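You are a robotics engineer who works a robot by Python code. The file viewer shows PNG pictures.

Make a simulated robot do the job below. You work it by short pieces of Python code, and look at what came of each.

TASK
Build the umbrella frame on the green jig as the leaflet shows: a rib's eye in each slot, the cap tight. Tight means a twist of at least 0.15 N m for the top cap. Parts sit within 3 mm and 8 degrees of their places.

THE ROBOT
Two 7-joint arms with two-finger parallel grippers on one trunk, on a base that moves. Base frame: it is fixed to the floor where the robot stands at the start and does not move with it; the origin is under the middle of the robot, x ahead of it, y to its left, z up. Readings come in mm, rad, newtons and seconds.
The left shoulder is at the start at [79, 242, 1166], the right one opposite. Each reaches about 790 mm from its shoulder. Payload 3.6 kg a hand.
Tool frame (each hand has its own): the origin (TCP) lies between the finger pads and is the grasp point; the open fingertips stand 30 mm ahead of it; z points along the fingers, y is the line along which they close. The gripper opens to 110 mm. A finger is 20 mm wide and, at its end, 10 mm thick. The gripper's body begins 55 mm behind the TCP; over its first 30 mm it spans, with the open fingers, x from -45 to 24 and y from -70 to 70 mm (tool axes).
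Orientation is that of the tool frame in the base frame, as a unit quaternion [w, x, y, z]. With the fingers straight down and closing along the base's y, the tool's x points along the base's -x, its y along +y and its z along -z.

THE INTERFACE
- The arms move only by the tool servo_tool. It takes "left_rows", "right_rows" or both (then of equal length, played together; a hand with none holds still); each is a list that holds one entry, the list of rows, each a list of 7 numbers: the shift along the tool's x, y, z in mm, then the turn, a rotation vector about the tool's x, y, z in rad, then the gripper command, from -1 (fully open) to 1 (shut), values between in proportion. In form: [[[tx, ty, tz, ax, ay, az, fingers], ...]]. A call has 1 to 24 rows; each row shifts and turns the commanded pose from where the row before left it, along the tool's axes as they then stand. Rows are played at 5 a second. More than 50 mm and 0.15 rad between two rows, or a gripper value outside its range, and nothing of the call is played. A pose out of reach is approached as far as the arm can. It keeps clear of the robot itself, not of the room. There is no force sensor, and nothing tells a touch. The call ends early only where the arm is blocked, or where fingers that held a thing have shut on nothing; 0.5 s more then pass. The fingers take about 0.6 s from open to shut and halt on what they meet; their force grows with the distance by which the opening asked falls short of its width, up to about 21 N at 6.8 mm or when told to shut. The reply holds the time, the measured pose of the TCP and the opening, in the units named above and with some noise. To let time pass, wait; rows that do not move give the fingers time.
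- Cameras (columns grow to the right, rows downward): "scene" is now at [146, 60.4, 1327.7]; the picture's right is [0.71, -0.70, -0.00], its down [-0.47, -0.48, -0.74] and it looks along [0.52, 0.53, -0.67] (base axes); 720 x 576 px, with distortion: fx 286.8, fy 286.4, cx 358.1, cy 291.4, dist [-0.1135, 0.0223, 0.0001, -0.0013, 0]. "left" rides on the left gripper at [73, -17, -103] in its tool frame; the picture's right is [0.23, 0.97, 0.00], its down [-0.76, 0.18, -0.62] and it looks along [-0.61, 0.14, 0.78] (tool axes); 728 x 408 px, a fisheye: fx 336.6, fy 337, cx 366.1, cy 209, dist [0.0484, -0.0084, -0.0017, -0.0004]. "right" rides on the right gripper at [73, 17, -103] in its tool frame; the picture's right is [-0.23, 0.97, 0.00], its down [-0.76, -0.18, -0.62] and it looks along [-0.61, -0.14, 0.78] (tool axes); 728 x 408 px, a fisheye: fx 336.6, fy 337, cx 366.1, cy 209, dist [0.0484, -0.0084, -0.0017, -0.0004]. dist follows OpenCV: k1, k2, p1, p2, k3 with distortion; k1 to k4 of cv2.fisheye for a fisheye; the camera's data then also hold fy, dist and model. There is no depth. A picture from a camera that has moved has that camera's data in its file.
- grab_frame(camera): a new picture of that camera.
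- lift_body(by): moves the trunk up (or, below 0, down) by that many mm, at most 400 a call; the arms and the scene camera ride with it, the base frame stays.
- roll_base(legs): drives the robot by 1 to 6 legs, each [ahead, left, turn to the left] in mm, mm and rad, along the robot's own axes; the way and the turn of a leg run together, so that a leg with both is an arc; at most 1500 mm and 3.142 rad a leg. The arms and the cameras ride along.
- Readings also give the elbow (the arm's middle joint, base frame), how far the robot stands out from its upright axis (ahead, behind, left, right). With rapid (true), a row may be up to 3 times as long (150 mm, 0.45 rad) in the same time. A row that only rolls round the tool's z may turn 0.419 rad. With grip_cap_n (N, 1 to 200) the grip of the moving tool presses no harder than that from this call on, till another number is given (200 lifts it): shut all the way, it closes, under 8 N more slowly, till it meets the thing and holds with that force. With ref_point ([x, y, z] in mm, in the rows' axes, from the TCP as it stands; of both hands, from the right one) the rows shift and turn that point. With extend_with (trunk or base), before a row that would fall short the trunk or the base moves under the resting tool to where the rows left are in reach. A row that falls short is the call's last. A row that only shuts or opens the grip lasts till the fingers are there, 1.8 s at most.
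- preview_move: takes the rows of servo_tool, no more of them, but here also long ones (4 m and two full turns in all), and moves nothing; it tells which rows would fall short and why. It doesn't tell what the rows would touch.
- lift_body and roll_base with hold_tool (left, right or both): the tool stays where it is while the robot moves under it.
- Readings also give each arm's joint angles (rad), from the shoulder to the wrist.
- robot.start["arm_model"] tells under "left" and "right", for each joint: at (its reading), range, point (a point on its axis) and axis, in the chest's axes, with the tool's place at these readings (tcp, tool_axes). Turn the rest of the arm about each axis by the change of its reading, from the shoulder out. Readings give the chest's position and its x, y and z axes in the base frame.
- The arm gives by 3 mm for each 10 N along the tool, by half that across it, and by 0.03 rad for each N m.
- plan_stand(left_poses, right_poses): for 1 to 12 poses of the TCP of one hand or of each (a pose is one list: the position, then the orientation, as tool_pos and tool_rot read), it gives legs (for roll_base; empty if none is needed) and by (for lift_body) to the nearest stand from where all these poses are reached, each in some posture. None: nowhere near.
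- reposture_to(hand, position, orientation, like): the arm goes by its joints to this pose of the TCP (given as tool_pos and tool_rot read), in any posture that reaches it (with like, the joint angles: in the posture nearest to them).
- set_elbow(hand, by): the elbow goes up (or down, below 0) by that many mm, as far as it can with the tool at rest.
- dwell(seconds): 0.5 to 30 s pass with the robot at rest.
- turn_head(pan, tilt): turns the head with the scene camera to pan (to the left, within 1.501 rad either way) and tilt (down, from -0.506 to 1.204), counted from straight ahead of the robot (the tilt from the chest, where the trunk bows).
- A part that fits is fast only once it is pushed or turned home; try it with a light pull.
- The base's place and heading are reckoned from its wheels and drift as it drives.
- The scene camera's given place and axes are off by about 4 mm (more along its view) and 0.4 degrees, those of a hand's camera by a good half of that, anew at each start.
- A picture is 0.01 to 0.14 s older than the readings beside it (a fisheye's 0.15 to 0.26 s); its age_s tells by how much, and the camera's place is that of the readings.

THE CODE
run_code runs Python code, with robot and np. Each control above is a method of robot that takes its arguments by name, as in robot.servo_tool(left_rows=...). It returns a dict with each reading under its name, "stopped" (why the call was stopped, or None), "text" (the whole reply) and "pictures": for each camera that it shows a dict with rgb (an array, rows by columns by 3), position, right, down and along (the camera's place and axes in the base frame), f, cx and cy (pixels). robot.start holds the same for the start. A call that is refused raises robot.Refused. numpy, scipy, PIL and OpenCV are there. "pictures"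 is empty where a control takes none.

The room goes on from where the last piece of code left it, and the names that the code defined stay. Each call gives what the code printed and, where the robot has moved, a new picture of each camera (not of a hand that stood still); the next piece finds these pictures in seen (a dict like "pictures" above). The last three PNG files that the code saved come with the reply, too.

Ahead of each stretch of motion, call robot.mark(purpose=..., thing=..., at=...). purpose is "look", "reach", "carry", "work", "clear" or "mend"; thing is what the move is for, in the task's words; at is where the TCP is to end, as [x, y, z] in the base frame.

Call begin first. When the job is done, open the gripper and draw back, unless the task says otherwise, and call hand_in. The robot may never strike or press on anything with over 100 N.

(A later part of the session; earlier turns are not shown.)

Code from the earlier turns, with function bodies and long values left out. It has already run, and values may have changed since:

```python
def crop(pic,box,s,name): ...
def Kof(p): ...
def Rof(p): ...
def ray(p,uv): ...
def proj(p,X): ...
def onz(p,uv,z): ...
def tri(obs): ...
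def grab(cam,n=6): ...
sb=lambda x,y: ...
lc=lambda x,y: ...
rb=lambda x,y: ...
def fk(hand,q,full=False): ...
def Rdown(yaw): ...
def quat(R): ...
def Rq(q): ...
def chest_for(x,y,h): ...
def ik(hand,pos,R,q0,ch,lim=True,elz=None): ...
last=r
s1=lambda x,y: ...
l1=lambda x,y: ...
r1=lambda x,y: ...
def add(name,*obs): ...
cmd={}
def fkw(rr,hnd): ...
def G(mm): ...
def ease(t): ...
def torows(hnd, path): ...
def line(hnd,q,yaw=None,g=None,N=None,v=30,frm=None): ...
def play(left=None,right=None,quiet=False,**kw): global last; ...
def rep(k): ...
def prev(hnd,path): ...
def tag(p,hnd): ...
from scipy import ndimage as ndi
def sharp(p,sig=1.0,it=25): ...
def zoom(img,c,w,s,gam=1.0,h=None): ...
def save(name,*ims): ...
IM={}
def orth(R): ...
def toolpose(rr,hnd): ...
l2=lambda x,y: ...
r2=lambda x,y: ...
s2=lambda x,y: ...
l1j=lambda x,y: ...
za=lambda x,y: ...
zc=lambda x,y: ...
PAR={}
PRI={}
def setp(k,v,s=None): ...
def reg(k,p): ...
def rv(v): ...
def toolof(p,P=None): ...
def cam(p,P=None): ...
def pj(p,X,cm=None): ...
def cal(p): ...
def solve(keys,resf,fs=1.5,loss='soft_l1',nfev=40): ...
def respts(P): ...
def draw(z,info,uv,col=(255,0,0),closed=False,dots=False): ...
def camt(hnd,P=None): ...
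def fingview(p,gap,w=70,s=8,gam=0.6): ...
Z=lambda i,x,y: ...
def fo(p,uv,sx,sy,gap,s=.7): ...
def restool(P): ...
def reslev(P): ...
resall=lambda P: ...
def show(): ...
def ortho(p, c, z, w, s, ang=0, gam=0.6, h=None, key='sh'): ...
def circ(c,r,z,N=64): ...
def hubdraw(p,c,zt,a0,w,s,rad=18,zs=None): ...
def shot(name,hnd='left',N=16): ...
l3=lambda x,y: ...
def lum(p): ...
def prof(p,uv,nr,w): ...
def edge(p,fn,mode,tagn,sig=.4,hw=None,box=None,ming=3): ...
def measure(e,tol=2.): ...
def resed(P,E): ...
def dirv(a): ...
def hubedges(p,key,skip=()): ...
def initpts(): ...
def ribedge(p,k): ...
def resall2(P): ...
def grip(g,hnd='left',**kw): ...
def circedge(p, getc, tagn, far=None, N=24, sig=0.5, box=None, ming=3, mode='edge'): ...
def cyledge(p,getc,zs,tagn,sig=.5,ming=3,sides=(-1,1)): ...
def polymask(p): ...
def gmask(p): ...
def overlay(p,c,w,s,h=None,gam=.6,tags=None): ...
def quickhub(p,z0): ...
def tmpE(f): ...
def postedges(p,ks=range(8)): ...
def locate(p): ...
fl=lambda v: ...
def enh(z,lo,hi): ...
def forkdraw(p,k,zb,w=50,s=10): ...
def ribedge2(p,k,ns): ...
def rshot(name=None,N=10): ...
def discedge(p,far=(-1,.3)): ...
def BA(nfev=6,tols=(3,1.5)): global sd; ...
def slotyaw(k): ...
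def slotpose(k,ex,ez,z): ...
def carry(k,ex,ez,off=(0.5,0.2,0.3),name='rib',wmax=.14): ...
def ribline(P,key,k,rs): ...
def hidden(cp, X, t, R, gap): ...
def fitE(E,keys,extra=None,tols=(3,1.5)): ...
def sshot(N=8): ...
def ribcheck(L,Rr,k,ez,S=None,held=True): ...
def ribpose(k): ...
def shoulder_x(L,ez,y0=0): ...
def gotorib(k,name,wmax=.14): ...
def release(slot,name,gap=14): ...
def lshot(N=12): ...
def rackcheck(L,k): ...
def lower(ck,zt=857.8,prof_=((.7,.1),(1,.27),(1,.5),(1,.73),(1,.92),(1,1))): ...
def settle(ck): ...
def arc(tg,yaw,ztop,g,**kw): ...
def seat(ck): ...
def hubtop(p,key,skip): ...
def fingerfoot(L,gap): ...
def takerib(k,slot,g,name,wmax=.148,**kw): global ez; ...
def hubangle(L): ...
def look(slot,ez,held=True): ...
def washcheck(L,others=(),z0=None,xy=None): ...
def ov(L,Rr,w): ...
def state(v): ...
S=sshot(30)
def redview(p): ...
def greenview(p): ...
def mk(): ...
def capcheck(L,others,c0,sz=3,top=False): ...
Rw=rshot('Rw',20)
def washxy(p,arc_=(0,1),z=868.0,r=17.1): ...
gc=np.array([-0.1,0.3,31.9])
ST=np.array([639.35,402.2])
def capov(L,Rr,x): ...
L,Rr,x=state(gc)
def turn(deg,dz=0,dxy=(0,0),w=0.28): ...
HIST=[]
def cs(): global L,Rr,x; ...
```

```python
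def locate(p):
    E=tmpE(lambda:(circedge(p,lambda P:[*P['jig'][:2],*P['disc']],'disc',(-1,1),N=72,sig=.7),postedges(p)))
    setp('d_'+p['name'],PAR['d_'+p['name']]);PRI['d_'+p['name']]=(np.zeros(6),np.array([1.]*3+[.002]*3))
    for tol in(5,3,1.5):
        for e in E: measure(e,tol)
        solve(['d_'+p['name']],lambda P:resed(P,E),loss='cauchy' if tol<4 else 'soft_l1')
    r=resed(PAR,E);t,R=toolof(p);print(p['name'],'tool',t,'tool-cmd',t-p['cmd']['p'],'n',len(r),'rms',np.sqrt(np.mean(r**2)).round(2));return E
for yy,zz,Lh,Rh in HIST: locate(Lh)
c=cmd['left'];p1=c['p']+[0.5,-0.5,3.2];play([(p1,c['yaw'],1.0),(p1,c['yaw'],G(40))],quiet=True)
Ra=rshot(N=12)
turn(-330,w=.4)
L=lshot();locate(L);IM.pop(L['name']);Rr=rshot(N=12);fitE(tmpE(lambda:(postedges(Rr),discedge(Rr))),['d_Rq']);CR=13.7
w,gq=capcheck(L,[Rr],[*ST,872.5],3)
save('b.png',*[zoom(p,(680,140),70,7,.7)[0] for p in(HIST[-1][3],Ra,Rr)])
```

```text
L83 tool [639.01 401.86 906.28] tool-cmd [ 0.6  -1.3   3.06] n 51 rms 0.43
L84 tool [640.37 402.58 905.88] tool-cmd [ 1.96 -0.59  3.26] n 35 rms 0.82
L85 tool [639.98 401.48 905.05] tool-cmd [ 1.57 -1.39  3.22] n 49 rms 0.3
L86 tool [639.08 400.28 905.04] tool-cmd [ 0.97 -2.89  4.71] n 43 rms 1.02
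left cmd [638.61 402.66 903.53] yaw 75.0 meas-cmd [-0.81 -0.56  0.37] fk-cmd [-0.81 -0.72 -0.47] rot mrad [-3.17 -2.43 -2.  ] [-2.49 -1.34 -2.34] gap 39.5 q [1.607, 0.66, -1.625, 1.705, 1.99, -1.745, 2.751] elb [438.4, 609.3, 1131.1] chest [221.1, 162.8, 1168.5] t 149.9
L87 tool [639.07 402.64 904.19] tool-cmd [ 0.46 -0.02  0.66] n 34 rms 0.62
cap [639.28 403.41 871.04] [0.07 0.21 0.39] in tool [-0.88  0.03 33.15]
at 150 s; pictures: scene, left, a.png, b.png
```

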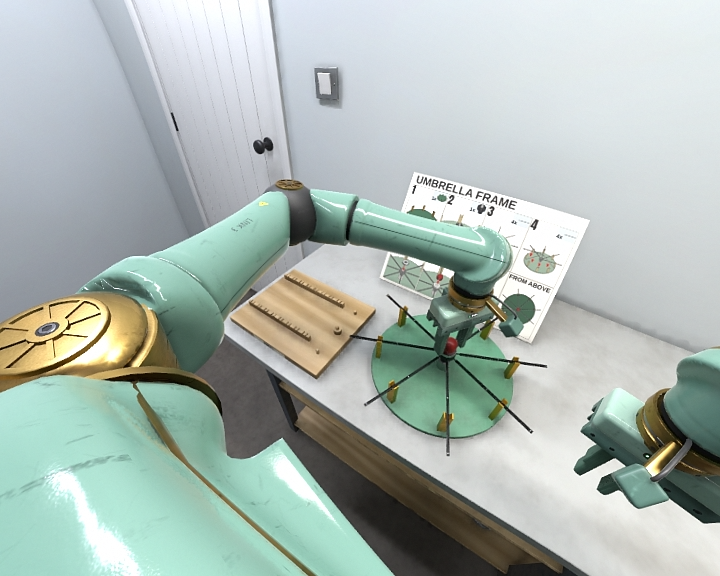

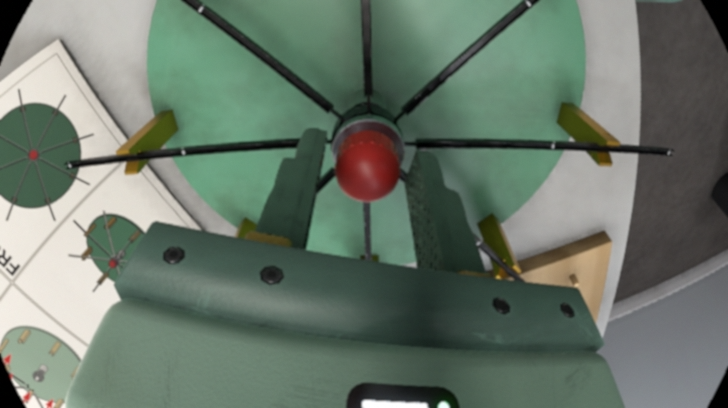

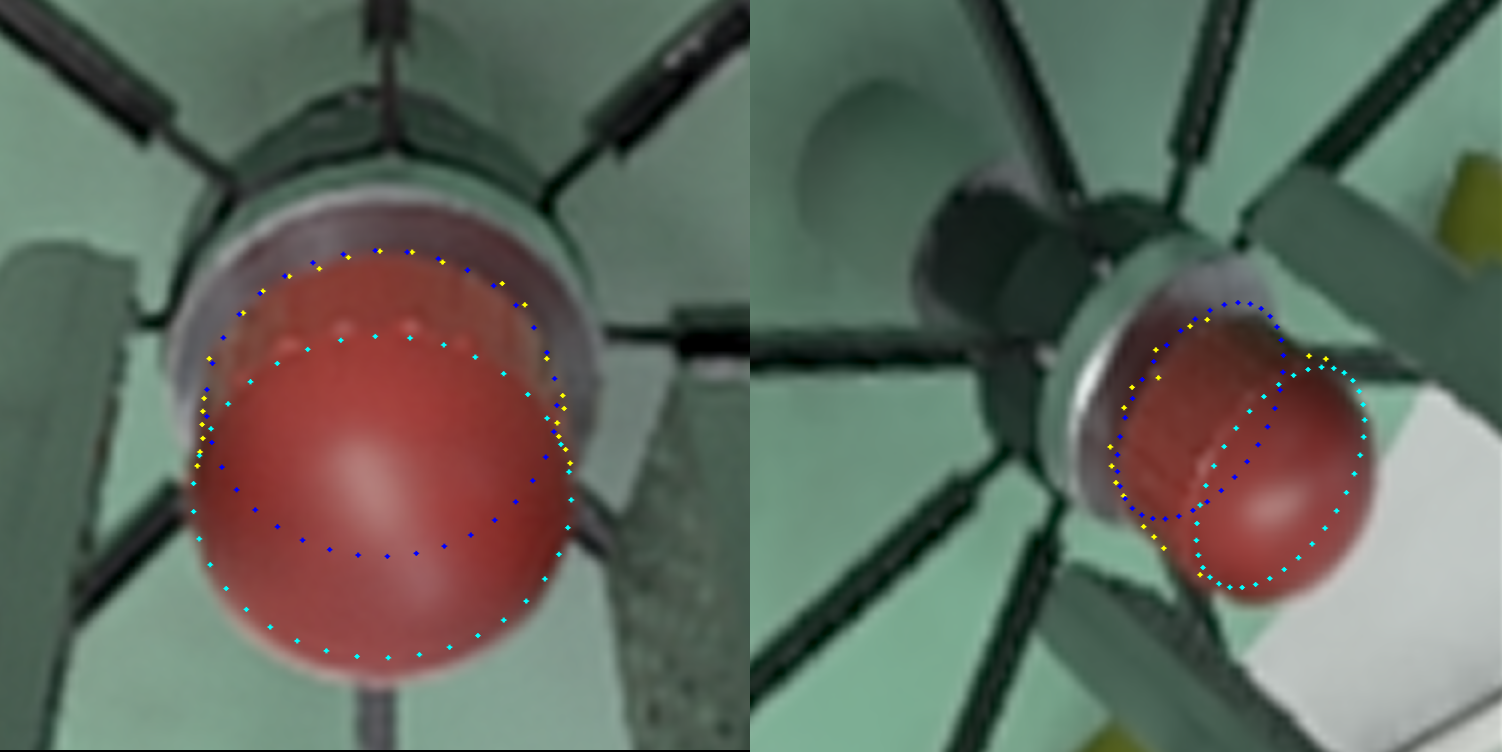

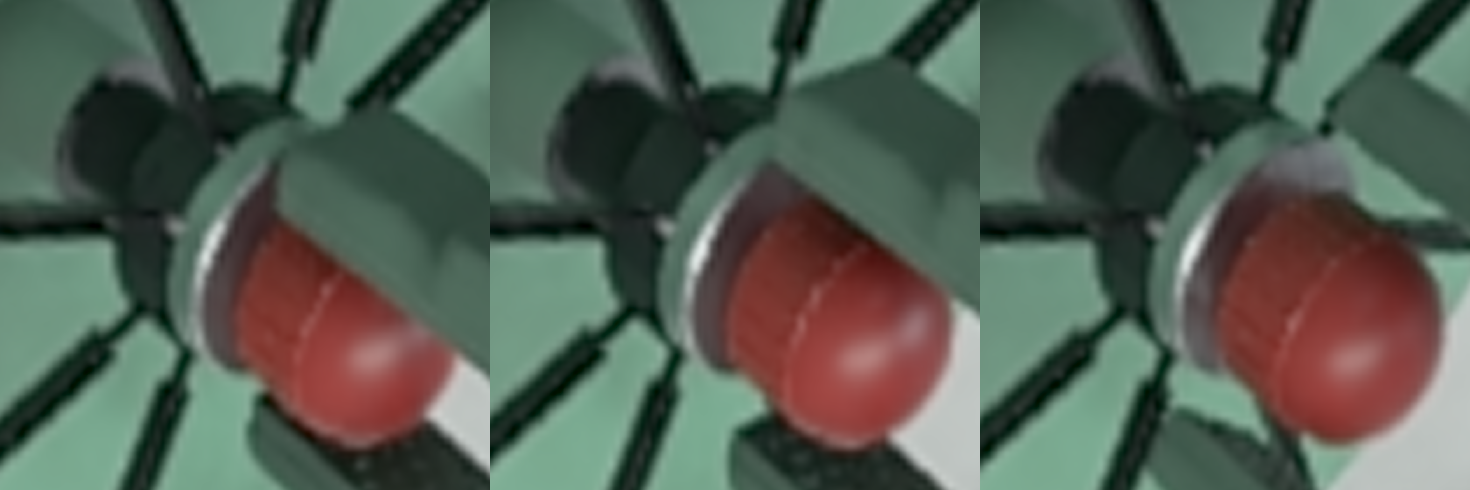

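```python
def jigfit(p,verbose=True):
    j0=PAR['jig'].copy();nm='d_'+p['name'];d0=PAR[nm].copy();best=None
    for da in(0,-1,-2,-3):
        PAR['jig']=j0+[0,0,np.radians(da),0,0];PRI['jig']=(j0,np.array([3,3,.2,.001,.001]));PAR[nm]=PRI[nm][0].copy()
        E=tmpE(lambda:(postedges(p),discedge(p,(-1,1) if p['hand']=='left' else(-1,.3))));fitE(E,['jig'],tols=(3,1.5));sc=(np.abs(resed(PAR,E))<.8).sum()
        if best is None or sc>best[0]: best=(sc,PAR['jig'].copy())
    PAR['jig']=j0;PRI.pop('jig');PAR[nm]=d0;j=best[1]
    if verbose: print(p['name'],best[0],'jig shift',j[:2]-j0[:2],'turn',np.degrees(j[2]-j0[2]).round(2))
    return j
jigfit(Rw)
for yy,zz,Lh,Rh in HIST: print(yy,end=' ');jigfit(Rh)
jigfit(Rr);Sn=sshot(12);jigfit(Sn);jigfit(S)
dd=lambda a,b:np.clip(128+2*(a['rgb']-b['rgb']),0,255).astype(np.uint8)
save('a.png',zoom(dd(Rr,Rw),(610,150),236,4,1,300)[0]);save('b.png',zoom(dd(Sn,S),(440,370),240,4,1,200)[0])
```

```text
Rw 45 jig shift [-0.22 -0.81] turn 0.07
75 Rq 37 jig shift [ 0.03 -0.26] turn 0.06
-14.999999999999996 Rq 38 jig shift [-0.19 -0.  ] turn 0.12
-194.99999999999997 Rq 35 jig shift [-0.16 -0.36] turn 0.13
-254.99999999999997 Rq 37 jig shift [-0.17 -0.16] turn 0.1
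Rq 35 jig shift [-0.31 -0.23] turn 0.08
Sq 73 jig shift [-0.07  0.15] turn -0.25
Sq 80 jig shift [0.22 0.01] turn -0.16
at 150 s; pictures: a.png, b.png
```

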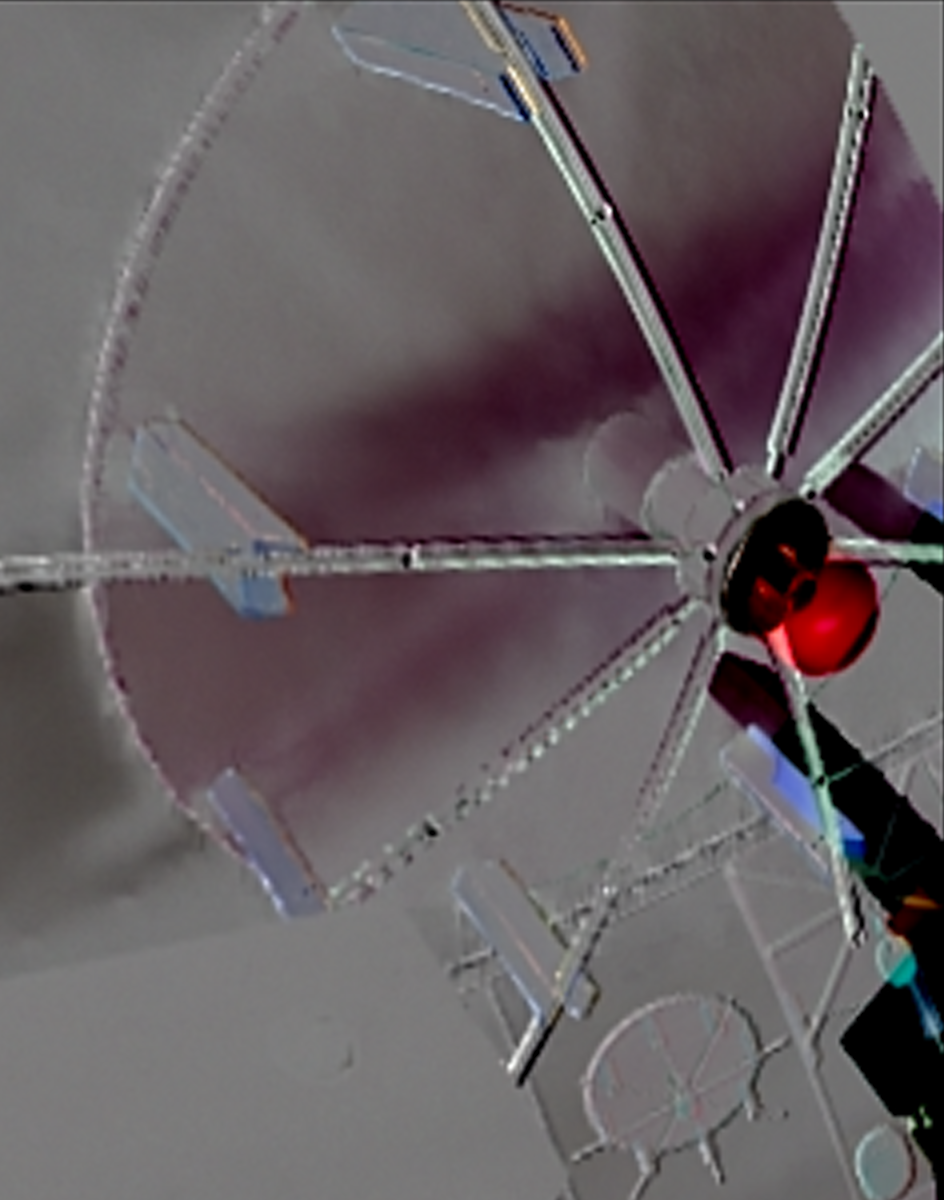

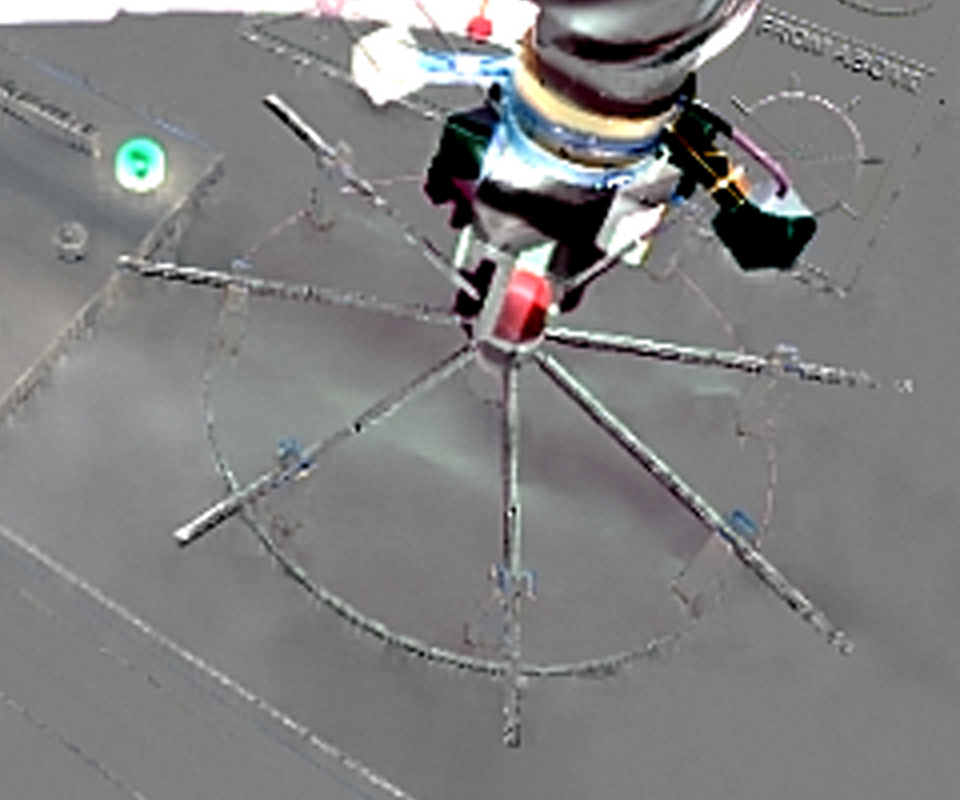

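```python
def locate(p):
    nm='d_'+p['name'];PRI[nm]=(np.zeros(6),np.array([1.]*3+[.002,.002,.01]));best=None
    E=tmpE(lambda:(circedge(p,lambda P:[*P['jig'][:2],*P['disc']],'disc',(-1,1),N=72,sig=.7),postedges(p)))
    for dy in(0,-.012,.012,-.024,.024):
        PAR[nm]=np.array([0,0,0,0,0,dy])
        for tol in(4,2.5,1.5):
            for e in E: measure(e,tol)
            solve([nm],lambda P:resed(P,E),loss='cauchy')
        r=resed(PAR,E);sc=(np.abs(r)<.8).sum()
        if best is None or sc>best[0]: best=(sc,PAR[nm].copy())
        if sc>=46: break
    PAR[nm]=best[1];t,R=toolof(p);print(p['name'],'tool',t,'tool-cmd',t-p['cmd']['p'],'inl',best[0],'dyaw',round(best[1][5],4));return E
def allribs(ps,gap=40):
    res={}
    for k in range(8):
        setp('rq',[0,0,857.4,857.6],[3,2,1,1]);a=slotyaw(k);d=dirv(a);tt=dirv(a+np.pi/2)
        def vis(p,X):
            cp=cam(p)[0];t,R=toolpose(p['rr'],'left');g=p['rr']['left_finger_gap']
            h=hidden(cp,X,t,R,g) if p['hand']!='left' else np.zeros(len(X),bool)
            for j,x_ in enumerate(X):
                q=x_+np.linspace(0,.4,200)[:,None]*(cp-x_);rr=np.linalg.norm(q[:,:2]-PAR['jig'][:2],axis=1);h[j]|=(((rr<19.5)&(q[:,2]<870))|((rr<16)&(q[:,2]<894))).any()
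            return ~h
        def mk():
            for p in ps:
                rs=np.r_[np.arange(29,95,4.),np.arange(106,126,5.),np.arange(152,192,5.)];rs=rs[vis(p,ribline(PAR,'rq',k,rs)[0])]
                if len(rs): edge(p,lambda P,cp,rs=rs:ribline(P,'rq',k,rs),'dark','rq',.6,2.3,ming=6)
        E=tmpE(mk);s=fitE(E,['rq'],tols=(5,3,2));v=PAR['rq'].copy();sh=[]
        for p in ps:
            if p['hand']=='scene': continue
            rs=np.arange(21,31,.1);X=ribline(PAR,'rq',k,rs)[0];uv=pj(p,X[[10,50]])
            if not vis(p,X[[5,60]]).all() or not(0<uv[:,1].min() and uv[:,0].max()<724) or gmask(p)[uv[:,1].astype(int),uv[:,0].astype(int)].any(): continue
            w=0;sd_=np.cross(d,X[0]-cam(p)[0]);sd_/=np.linalg.norm(sd_)
            for y in np.r_[np.arange(-2.25,-1.2,.25),np.arange(1.25,2.3,.25)]:
                uv=pj(p,X+y*sd_);w=w+ndi.map_coordinates(lum(p),[uv[:,1],uv[:,0]],order=3,prefilter=False)
            sh.append((p['hand'][0],round(float(rs[np.argmin(np.gradient(w))]-11.4),1)))
        print(k,'lat eye %.2f fork %.2f z %.1f %.1f'%tuple(v),'eye r',sh,[int(e['ok'].sum()) for e in E]);res[k]=v;PAR.pop('rq');PRI.pop('rq')
    m=np.mean([v[0] for v in res.values()]);print('mean lat',round(m,2),'=> hub turn about',round(np.degrees(m/13),1),'deg');return res
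locate(L);Rr=rshot(N=12);fitE(tmpE(lambda:(postedges(Rr),discedge(Rr))),['d_Rq']);Sn=sshot(12);fitE(tmpE(lambda:(postedges(Sn),discedge(Sn))),['d_Sq'])
allribs([L,Rr,Sn]);w,gq=capcheck(L,[],[*ST,872.3],.3)
save('b.png',ortho(L,PAR['jig'],857.5,80,12,np.radians(-2.3+90),.5))
```

```text
L87 tool [638.76 401.74 904.24] tool-cmd [ 0.15 -0.92  0.71] inl 40 dyaw -0.0276
0 lat eye -0.58 fork 0.50 z 857.3 857.8 eye r [] [23, 20]
1 lat eye -0.29 fork 0.66 z 857.4 857.7 eye r [] [0, 1]
2 lat eye -0.46 fork -0.17 z 857.5 857.7 eye r [] [7, 0, 12]
3 lat eye -0.95 fork -0.21 z 857.6 857.7 eye r [] [0, 4, 26]
4 lat eye -1.57 fork 0.01 z 857.0 857.6 eye r [('l', 14.0), ('r', 12.9)] [27, 13, 28]
5 lat eye -1.78 fork 0.19 z 858.3 857.9 eye r [('l', 13.2), ('r', 19.1)] [17, 21, 29]
6 lat eye -2.05 fork -0.10 z 858.7 858.2 eye r [('l', 12.5), ('r', 16.4)] [10, 28, 29]
7 lat eye -1.42 fork -0.43 z 857.9 858.1 eye r [('l', 12.7), ('r', 13.5)] [17, 20, 22]
mean lat -1.14 => hub turn about -5.0 deg
cap [638.9  402.11 872.27] [0.07 0.16 0.29] in tool [-0.41  0.03 31.97]
at 150 s; pictures: a.png, b.png
```

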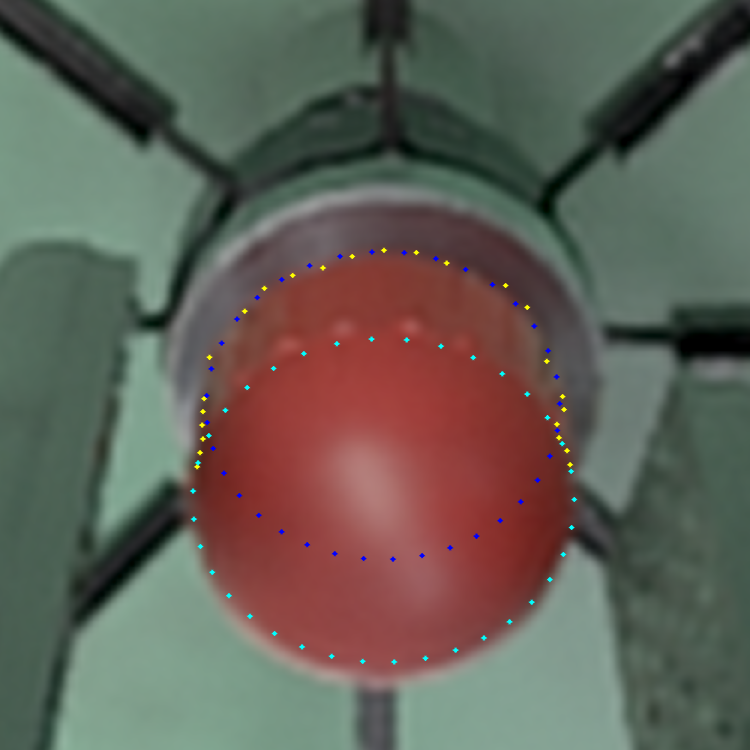

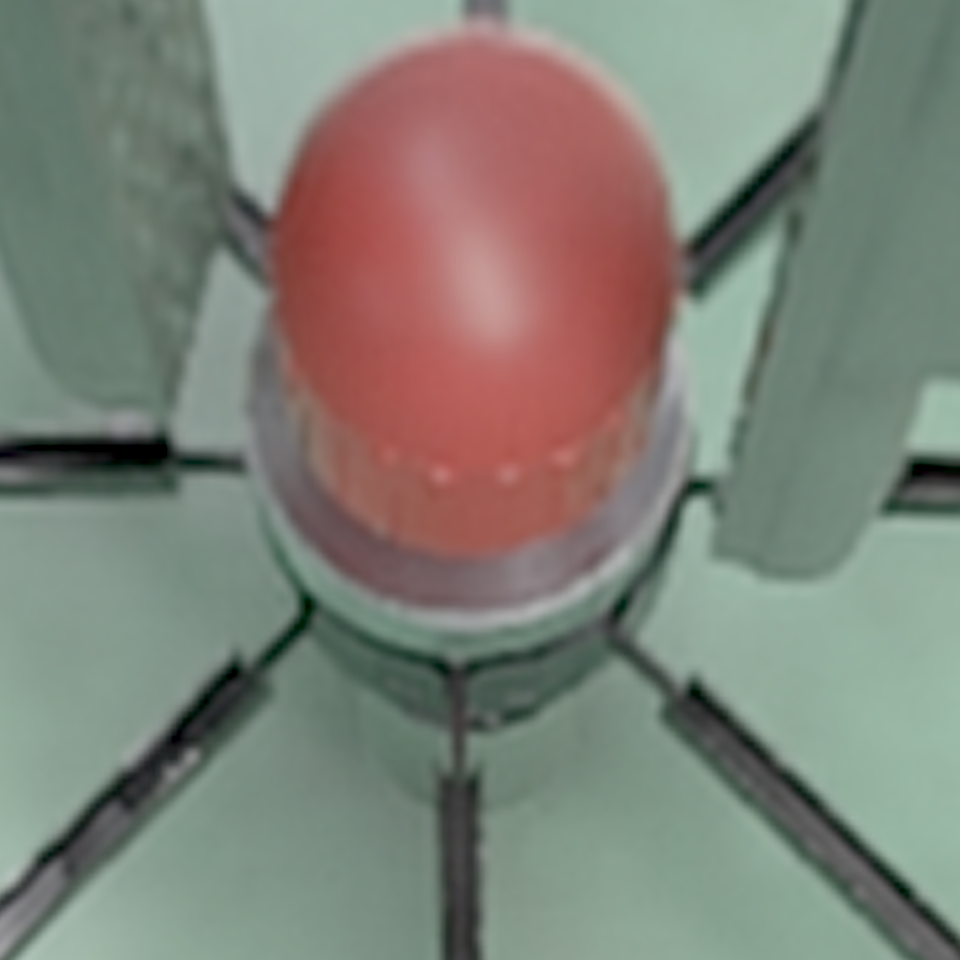

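```python
gc=np.array([-0.3,0.1,32.0]);ST=np.array([639.2,402.0])
grip(1.0,quiet=True)
for i in range(3):
    turn(110,1.3 if i==0 else .7);cs();j=jigfit(Rr);assert abs(j[2]-PAR['jig'][2])<.01 and not last['stopped']
```

```text
left cmd [638.61 402.66 902.23] yaw -35.0 meas-cmd [ 1.29 -1.06 -0.03] fk-cmd [ 0.41 -0.32  1.16] rot mrad [-1.31  2.51 -9.23] [-0.09 -0.29 -8.87] gap 26.6 q [1.436, 0.649, -1.386, 1.7, 1.972, -1.953, 0.895] elb [432.1, 606.3, 1090.0] chest [221.3, 162.6, 1167.9] t 152.6
L88 tool [639.63 402.98 903.48] tool-cmd [1.02 0.31 1.25] inl 45 dyaw 0.0026
held point [640.   402.87 871.48] off [0.26 1.09]
off stud [0.8  0.87]
Rq 41 jig shift [-0.38 -0.28] turn 0.07
left cmd [638.61 402.66 901.53] yaw -145.0 meas-cmd [ 0.29 -2.06  0.17] fk-cmd [-0.01 -1.8   0.86] rot mrad [ -2.51   1.31 -11.66] [ -4.73  -0.18 -11.61] gap 26.6 q [1.246, 0.6, -1.126, 1.7, 1.962, -2.19, -0.946] elb [424.0, 592.6, 1049.8] chest [221.2, 162.0, 1168.5] t 154.5
L89 tool [640.16 401.13 902.81] tool-cmd [ 1.55 -1.54  1.29] inl 30 dyaw 0.0197
held point [640.03 400.8  870.82] off [ 0.29 -0.98]
off stud [ 0.83 -1.2 ]
Rq 36 jig shift [-0.32 -0.15] turn 0.03
left cmd [638.61 402.66 900.83] yaw -255.0 meas-cmd [ 0.29 -0.06  0.07] fk-cmd [ 0.16 -0.49  1.46] rot mrad [-1.96  4.02 -5.2 ] [-2.81  1.71 -4.71] gap 26.7 q [1.07, 0.501, -0.86, 1.696, 1.998, -2.506, -2.735] elb [415.2, 567.7, 1006.9] chest [220.9, 162.2, 1168.4] t 156.4
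L90 tool [639.38 402.38 902.23] tool-cmd [ 0.77 -0.28  1.41] inl 32 dyaw 0.0287
held point [639.16 402.54 870.23] off [-0.57  0.76]
off stud [-0.04  0.54]
Rq 37 jig shift [-0.13 -0.09] turn 0.09
at 156 s; pictures: scene, left, a.png
```

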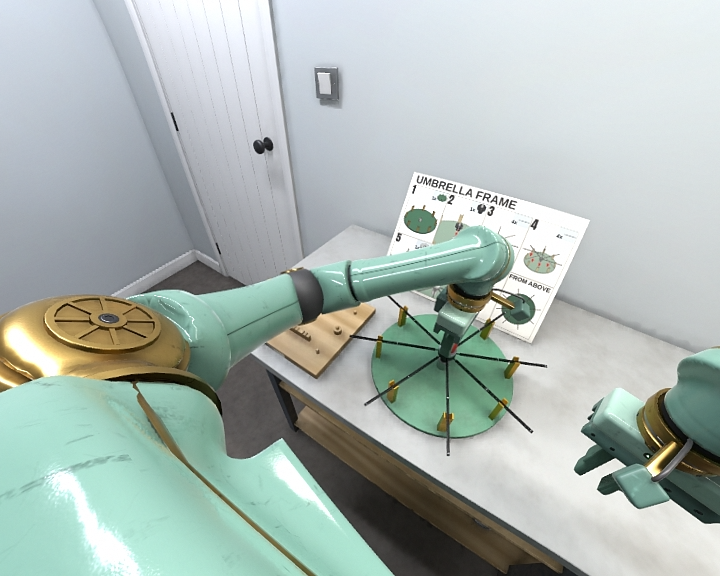

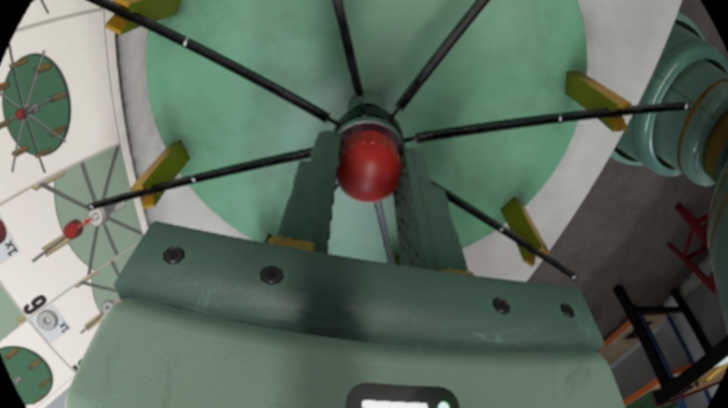

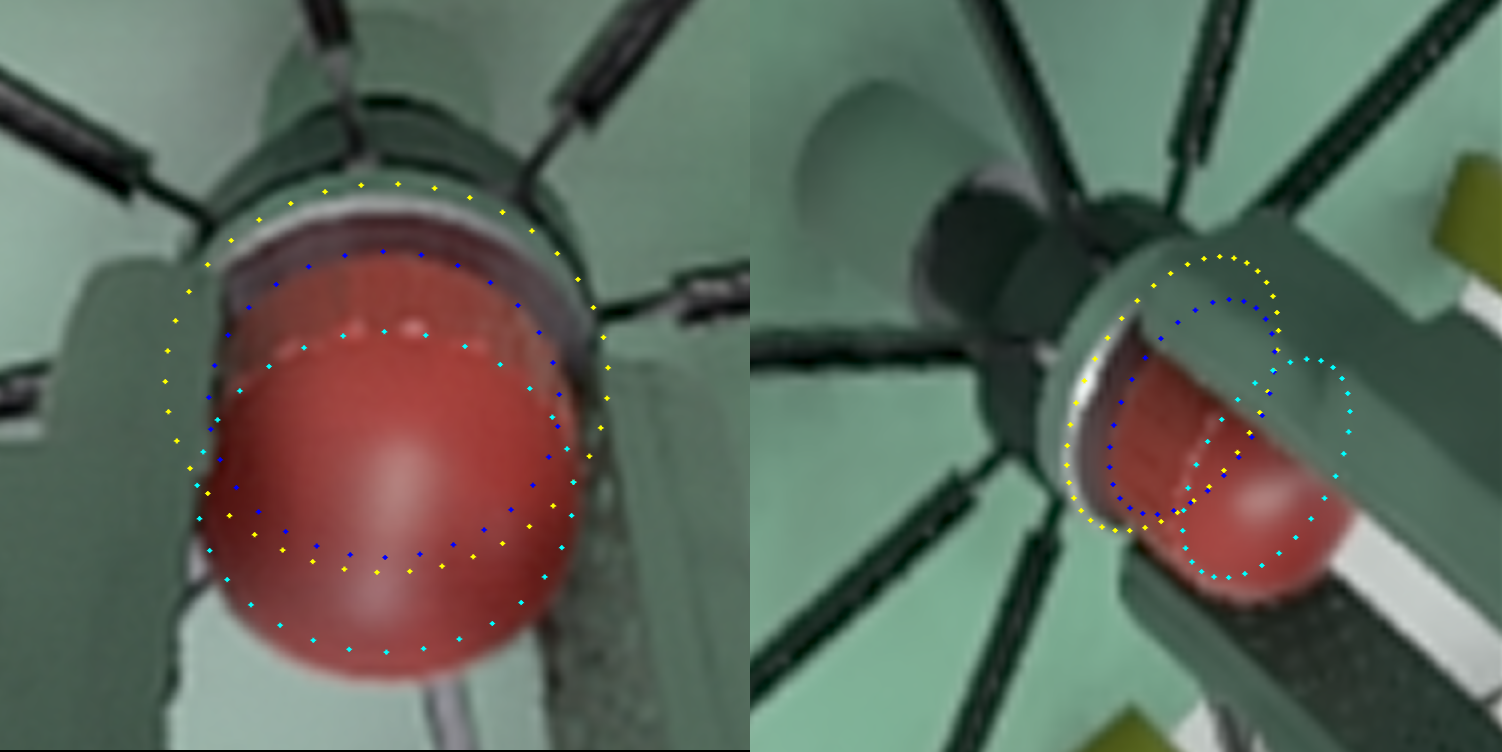

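```python
Ropen=[seen_ for seen_ in []]
c=cmd['left'];p1=c['p']+[0,0,1.2];play([(p1,c['yaw'],G(40)),(p1,c['yaw'],G(40))],quiet=True)
turn(-330,w=.4)
def capz(Rr):
    # height of the dome's outline above the washer, in the right camera
    fitE(tmpE(lambda:(postedges(Rr),discedge(Rr))),['d_Rq']);q=redview(Rr);zs=np.arange(880,915,.05);uv=pj(Rr,np.c_[0*zs+639.6,0*zs+401.6,zs]);v=ndi.map_coordinates(q['lum'],[uv[:,1],uv[:,0]],order=3,prefilter=False);return zs[np.argmin(np.gradient(v)*(zs>892))]
L=lshot();locate(L);IM.pop(L['name']);Rb=rshot(N=12)
print('dome outline z: start',capz(HIST[0][3]),'after 330',capz(Ra),'after 660',capz(Rb))
w,gq=capcheck(L,[],[*ST,870.7],.3)
save('b.png',*[zoom(p,(680,140),70,7,.7)[0] for p in(HIST[0][3],Ra,Rb)])
```

```text
left cmd [638.61 402.66 902.03] yaw 75.0 meas-cmd [ 0.49  0.24 -0.13] fk-cmd [-0.49 -1.34 -0.42] rot mrad [-1.59 -1.22  0.81] [-0.98 -0.51  1.15] gap 40.2 q [1.614, 0.66, -1.635, 1.705, 1.99, -1.738, 2.752] elb [438.0, 610.6, 1128.9] chest [221.7, 161.8, 1167.8] t 160.5
L91 tool [639.45 401.43 902.22] tool-cmd [ 0.84 -1.24  0.2 ] inl 41 dyaw -0.0167
dome outline z: start 898.4499999999832 after 330 897.649999999984 after 660 896.3999999999851
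cap [640.02 402.17 870.77] [0.07 0.16 0.29] in tool [-0.88 -0.28 31.46]
at 160 s; pictures: scene, left, a.png, b.png
```

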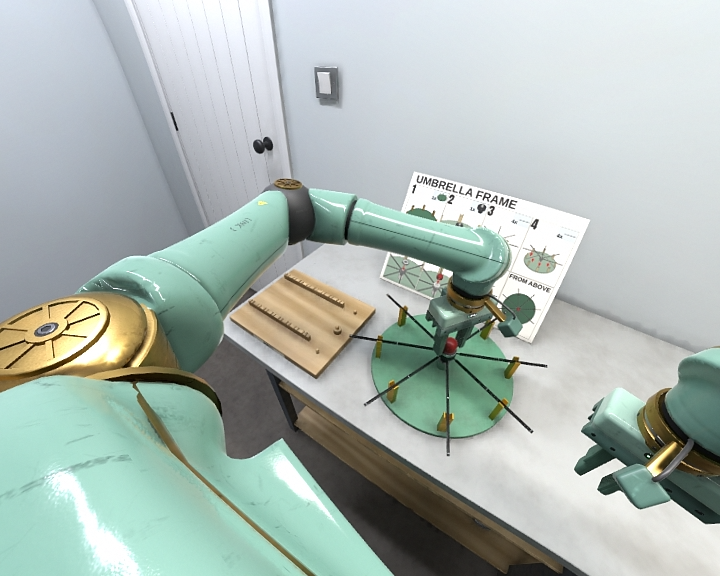

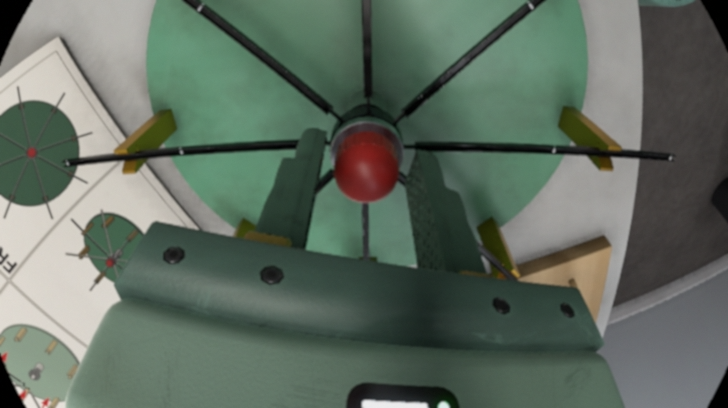

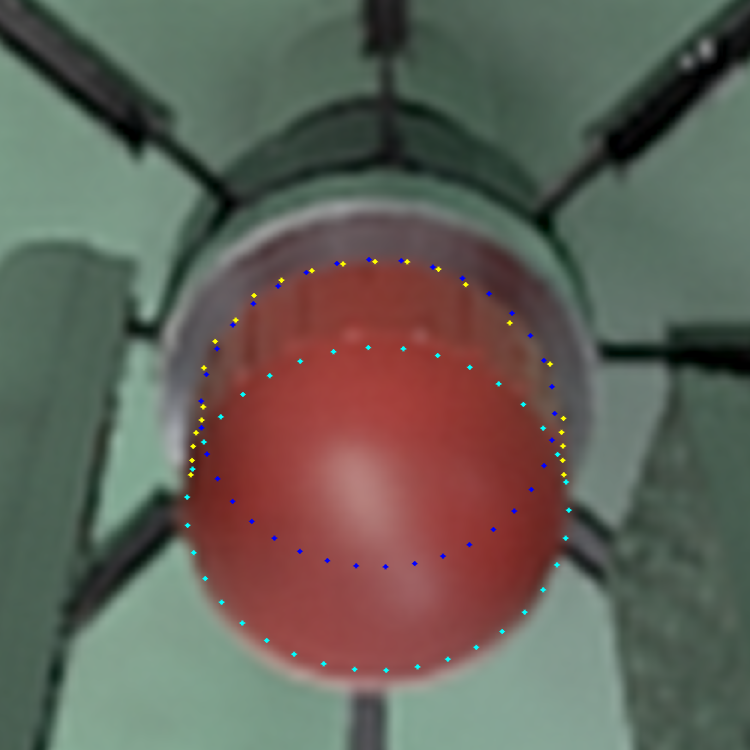

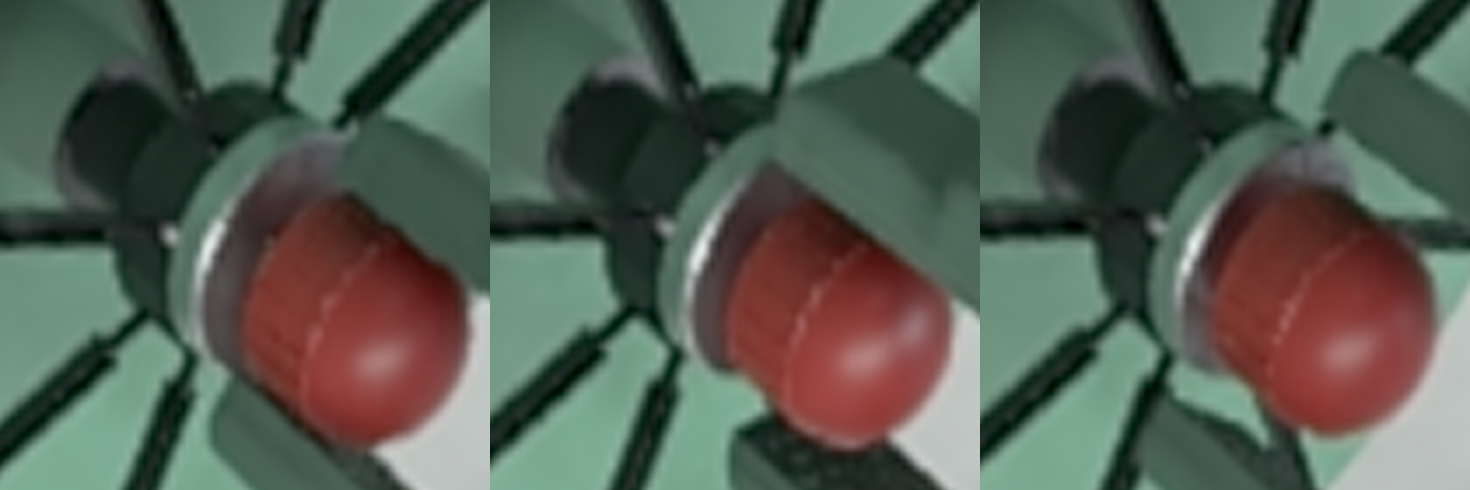

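```python
def gapR(Rr):
    fitE(tmpE(lambda:(postedges(Rr),discedge(Rr))),['d_Rq']);w,_=washxy(Rr,(.2,1),z=867.6,r=17.3);q=redview(Rr);cp=cam(Rr)[0];az=np.arctan2(cp[1]-401.8,cp[0]-639.6);zs=np.arange(860,886,.05);v=0;l=0
    for a in np.linspace(-.5,.7,13):
        uv=pj(Rr,np.r_[639.4,401.8,0]+13.7*dirv(az+a)+zs[:,None]*[0,0,1]);v=v+ndi.map_coordinates(ndi.spline_filter(Rr['rgb'][...,0]-Rr['rgb'][...,1]),[uv[:,1],uv[:,0]],order=3,prefilter=False);l=l+ndi.map_coordinates(lum(Rr),[uv[:,1],uv[:,0]],order=3,prefilter=False)
    return round(zs[np.argmax(np.gradient(v)*(zs>866)*(zs<878))],2),round(zs[np.argmax(l*(zs<868))],2)
print([gapR(p) for p in(HIST[0][3],Ra,Rb)])
def windback(up=0.6):
    c=cmd['left'];p1=c['p']+[0,0,up];play([(p1,c['yaw'],G(40)),(p1,c['yaw'],G(40))],quiet=True);turn(-np.degrees(np.radians(75)-c['yaw']),w=.4)
gc=np.array([-0.3,0.1,31.0])
grip(1.0,quiet=True);turn(330,1.7,w=.3);cs();jigfit(Rr);windback(1.0)
L=lshot();locate(L);IM.pop(L['name']);Rc=rshot(N=12);print(capz(Rc),gapR(Rc))
save('b.png',*[zoom(p,(680,140),70,7,.7)[0] for p in(Ra,Rb,Rc)])
```

```text
[(np.float64(873.7), np.float64(864.65)), (np.float64(872.8), np.float64(865.2)), (np.float64(866.05), np.float64(865.2))]
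left cmd [638.61 402.66 900.33] yaw -255.0 meas-cmd [ 0.49 -0.96  0.37] fk-cmd [ 0.09 -0.71  2.16] rot mrad [ 4.76 -3.65 -6.42] [ 4.61 -5.1  -3.06] gap 27.2 q [1.063, 0.501, -0.86, 1.705, 1.984, -2.506, -2.731] elb [417.0, 567.4, 1001.9] chest [221.7, 162.2, 1170.4] t 165.6
L92 tool [639.59 401.15 900.77] tool-cmd [ 0.98 -1.51  0.45] inl 29 dyaw 0.0128
held point [639.61 401.54 869.77] off [-0.13 -0.24]
off stud [ 0.41 -0.46]
Rq 40 jig shift [-0.77 -0.25] turn 0.12
left cmd [638.61 402.66 901.33] yaw 75.0 meas-cmd [-0.51  0.24 -0.83] fk-cmd [-0.49 -0.21  0.36] rot mrad [-3.17 -2.43 -4.8 ] [-2.24 -4.59 -2.88] gap 39.9 q [1.613, 0.663, -1.637, 1.707, 1.983, -1.73, 2.744] elb [440.9, 611.8, 1129.8] chest [221.5, 162.2, 1168.8] t 169.8
L93 tool [638.97 401.46 901.25] tool-cmd [ 0.36 -1.2  -0.07] inl 40 dyaw 0.0013
895.0999999999863 (np.float64(866.05), np.float64(865.1))
at 170 s; pictures: scene, a.png, b.png
```

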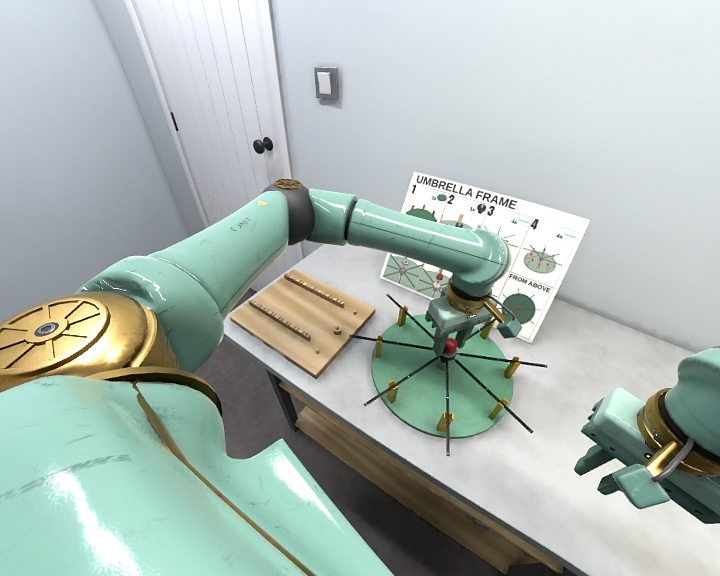

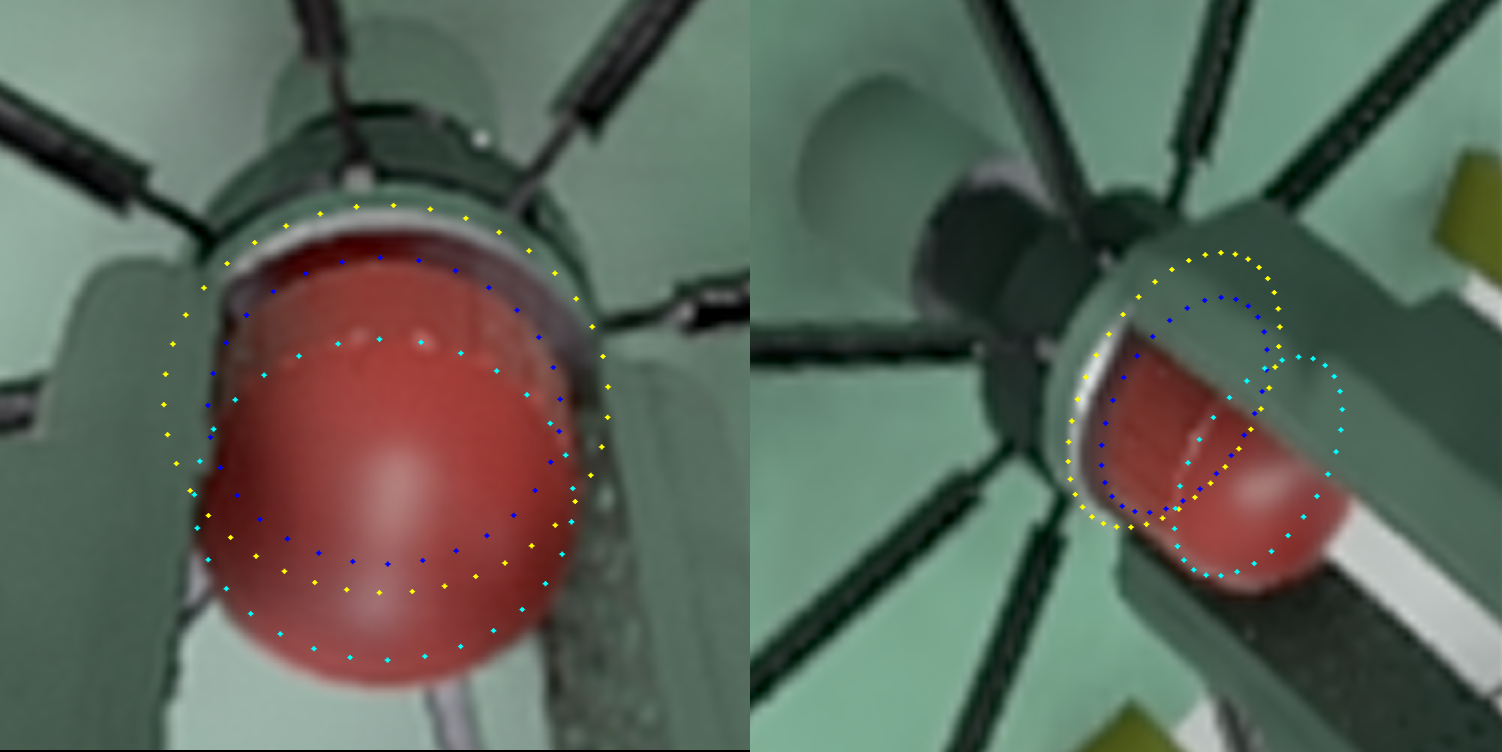

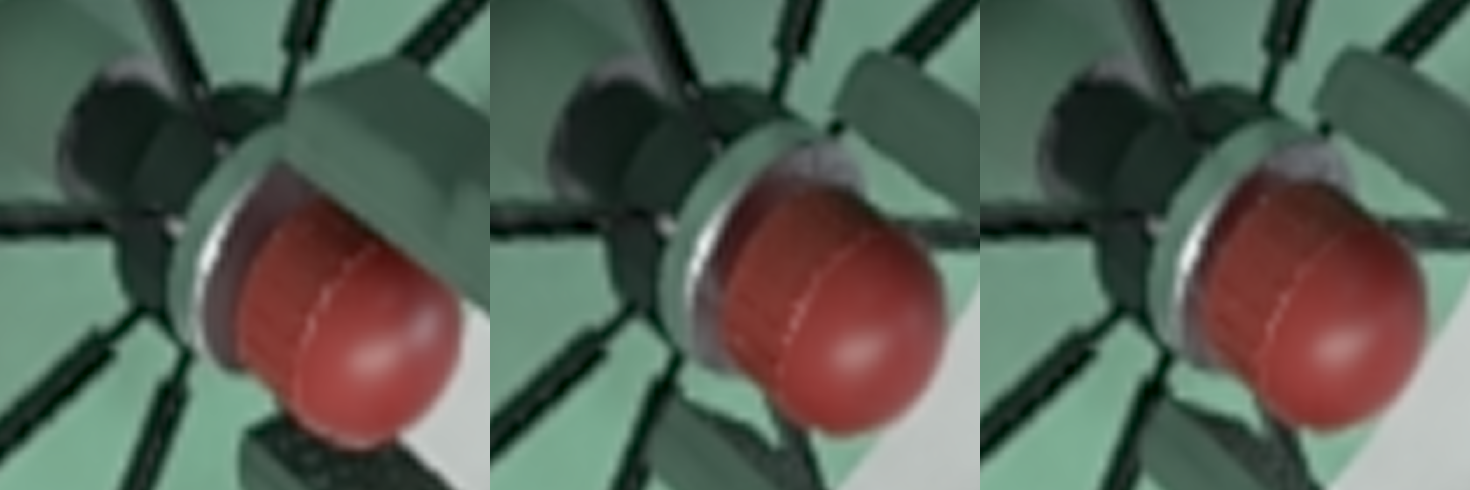

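```python
c=cmd['left'];play([(c['p']+[0.2,0.2,.5],c['yaw'],G(30)),(c['p']+[0.2,0.2,.5],c['yaw'],1.0)],quiet=True)
gc=np.array([-0.3,0.1,31.5]);Ls=[lshot()];IM.pop(Ls[0]['name']);print(last['left_finger_gap'])
for i in range(3):
    turn(110,.9 if i==0 else .46);cs();Ls.append(L);j=jigfit(Rr);assert abs(j[2]-PAR['jig'][2])<.01 and not last['stopped']
save('b.png',*[zoom(p['sh'],(369,150),72,5,.7)[0] for p in Ls])
```

```text
27.3
left cmd [638.81 402.86 900.93] yaw -35.0 meas-cmd [ 0.69 -0.26  0.17] fk-cmd [-0.34 -1.66  1.14] rot mrad [ 1.91 -0.6  -9.23] [ 1.16  0.19 -9.81] gap 27.0 q [1.436, 0.649, -1.393, 1.702, 1.967, -1.946, 0.894] elb [434.2, 608.4, 1092.5] chest [221.6, 162.0, 1168.7] t 172.8
L95 tool [639.36 401.43 902.18] tool-cmd [ 0.55 -1.43  1.25] inl 34 dyaw -0.0352
held point [639.7  401.36 870.68] off [-0.04 -0.42]
off stud [ 0.5  -0.64]
Rq 42 jig shift [-0.44 -0.06] turn 0.07
left cmd [638.81 402.86 900.47] yaw -145.0 meas-cmd [ 0.59 -0.06  0.23] fk-cmd [-0.1  -0.72  1.35] rot mrad [-5.12 -3.71 -7.84] [-6.73 -2.53 -4.53] gap 27.0 q [1.265, 0.613, -1.154, 1.703, 1.957, -2.154, -0.956] elb [425.5, 596.1, 1053.3] chest [221.6, 161.9, 1168.5] t 174.7
L96 tool [639.75 402.82 901.45] tool-cmd [ 0.94 -0.04  0.99] inl 30 dyaw 0.0238
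held point [639.68 402.38 869.95] off [-0.05  0.6 ]
off stud [0.48 0.38]
Rq 38 jig shift [-0.41 -0.25] turn 0.1
left cmd [638.81 402.86 900.01] yaw -255.0 meas-cmd [-0.21  0.34  0.29] fk-cmd [ 0.21 -1.1   1.69] rot mrad [-2.33  6.83 -6.42] [-2.61  5.   -6.49] gap 27.0 q [1.077, 0.504, -0.871, 1.693, 1.997, -2.494, -2.742] elb [418.9, 567.4, 1003.6] chest [221.3, 162.1, 1168.6] t 176.6
L97 tool [639.88 402.58 900.83] tool-cmd [ 1.07 -0.29  0.82] inl 31 dyaw 0.0278
held point [639.61 402.73 869.33] off [-0.12  0.95]
off stud [0.41 0.73]
Rq 39 jig shift [-0.24 -0.09] turn 0.06
at 177 s; pictures: scene, left, a.png, b.png
```

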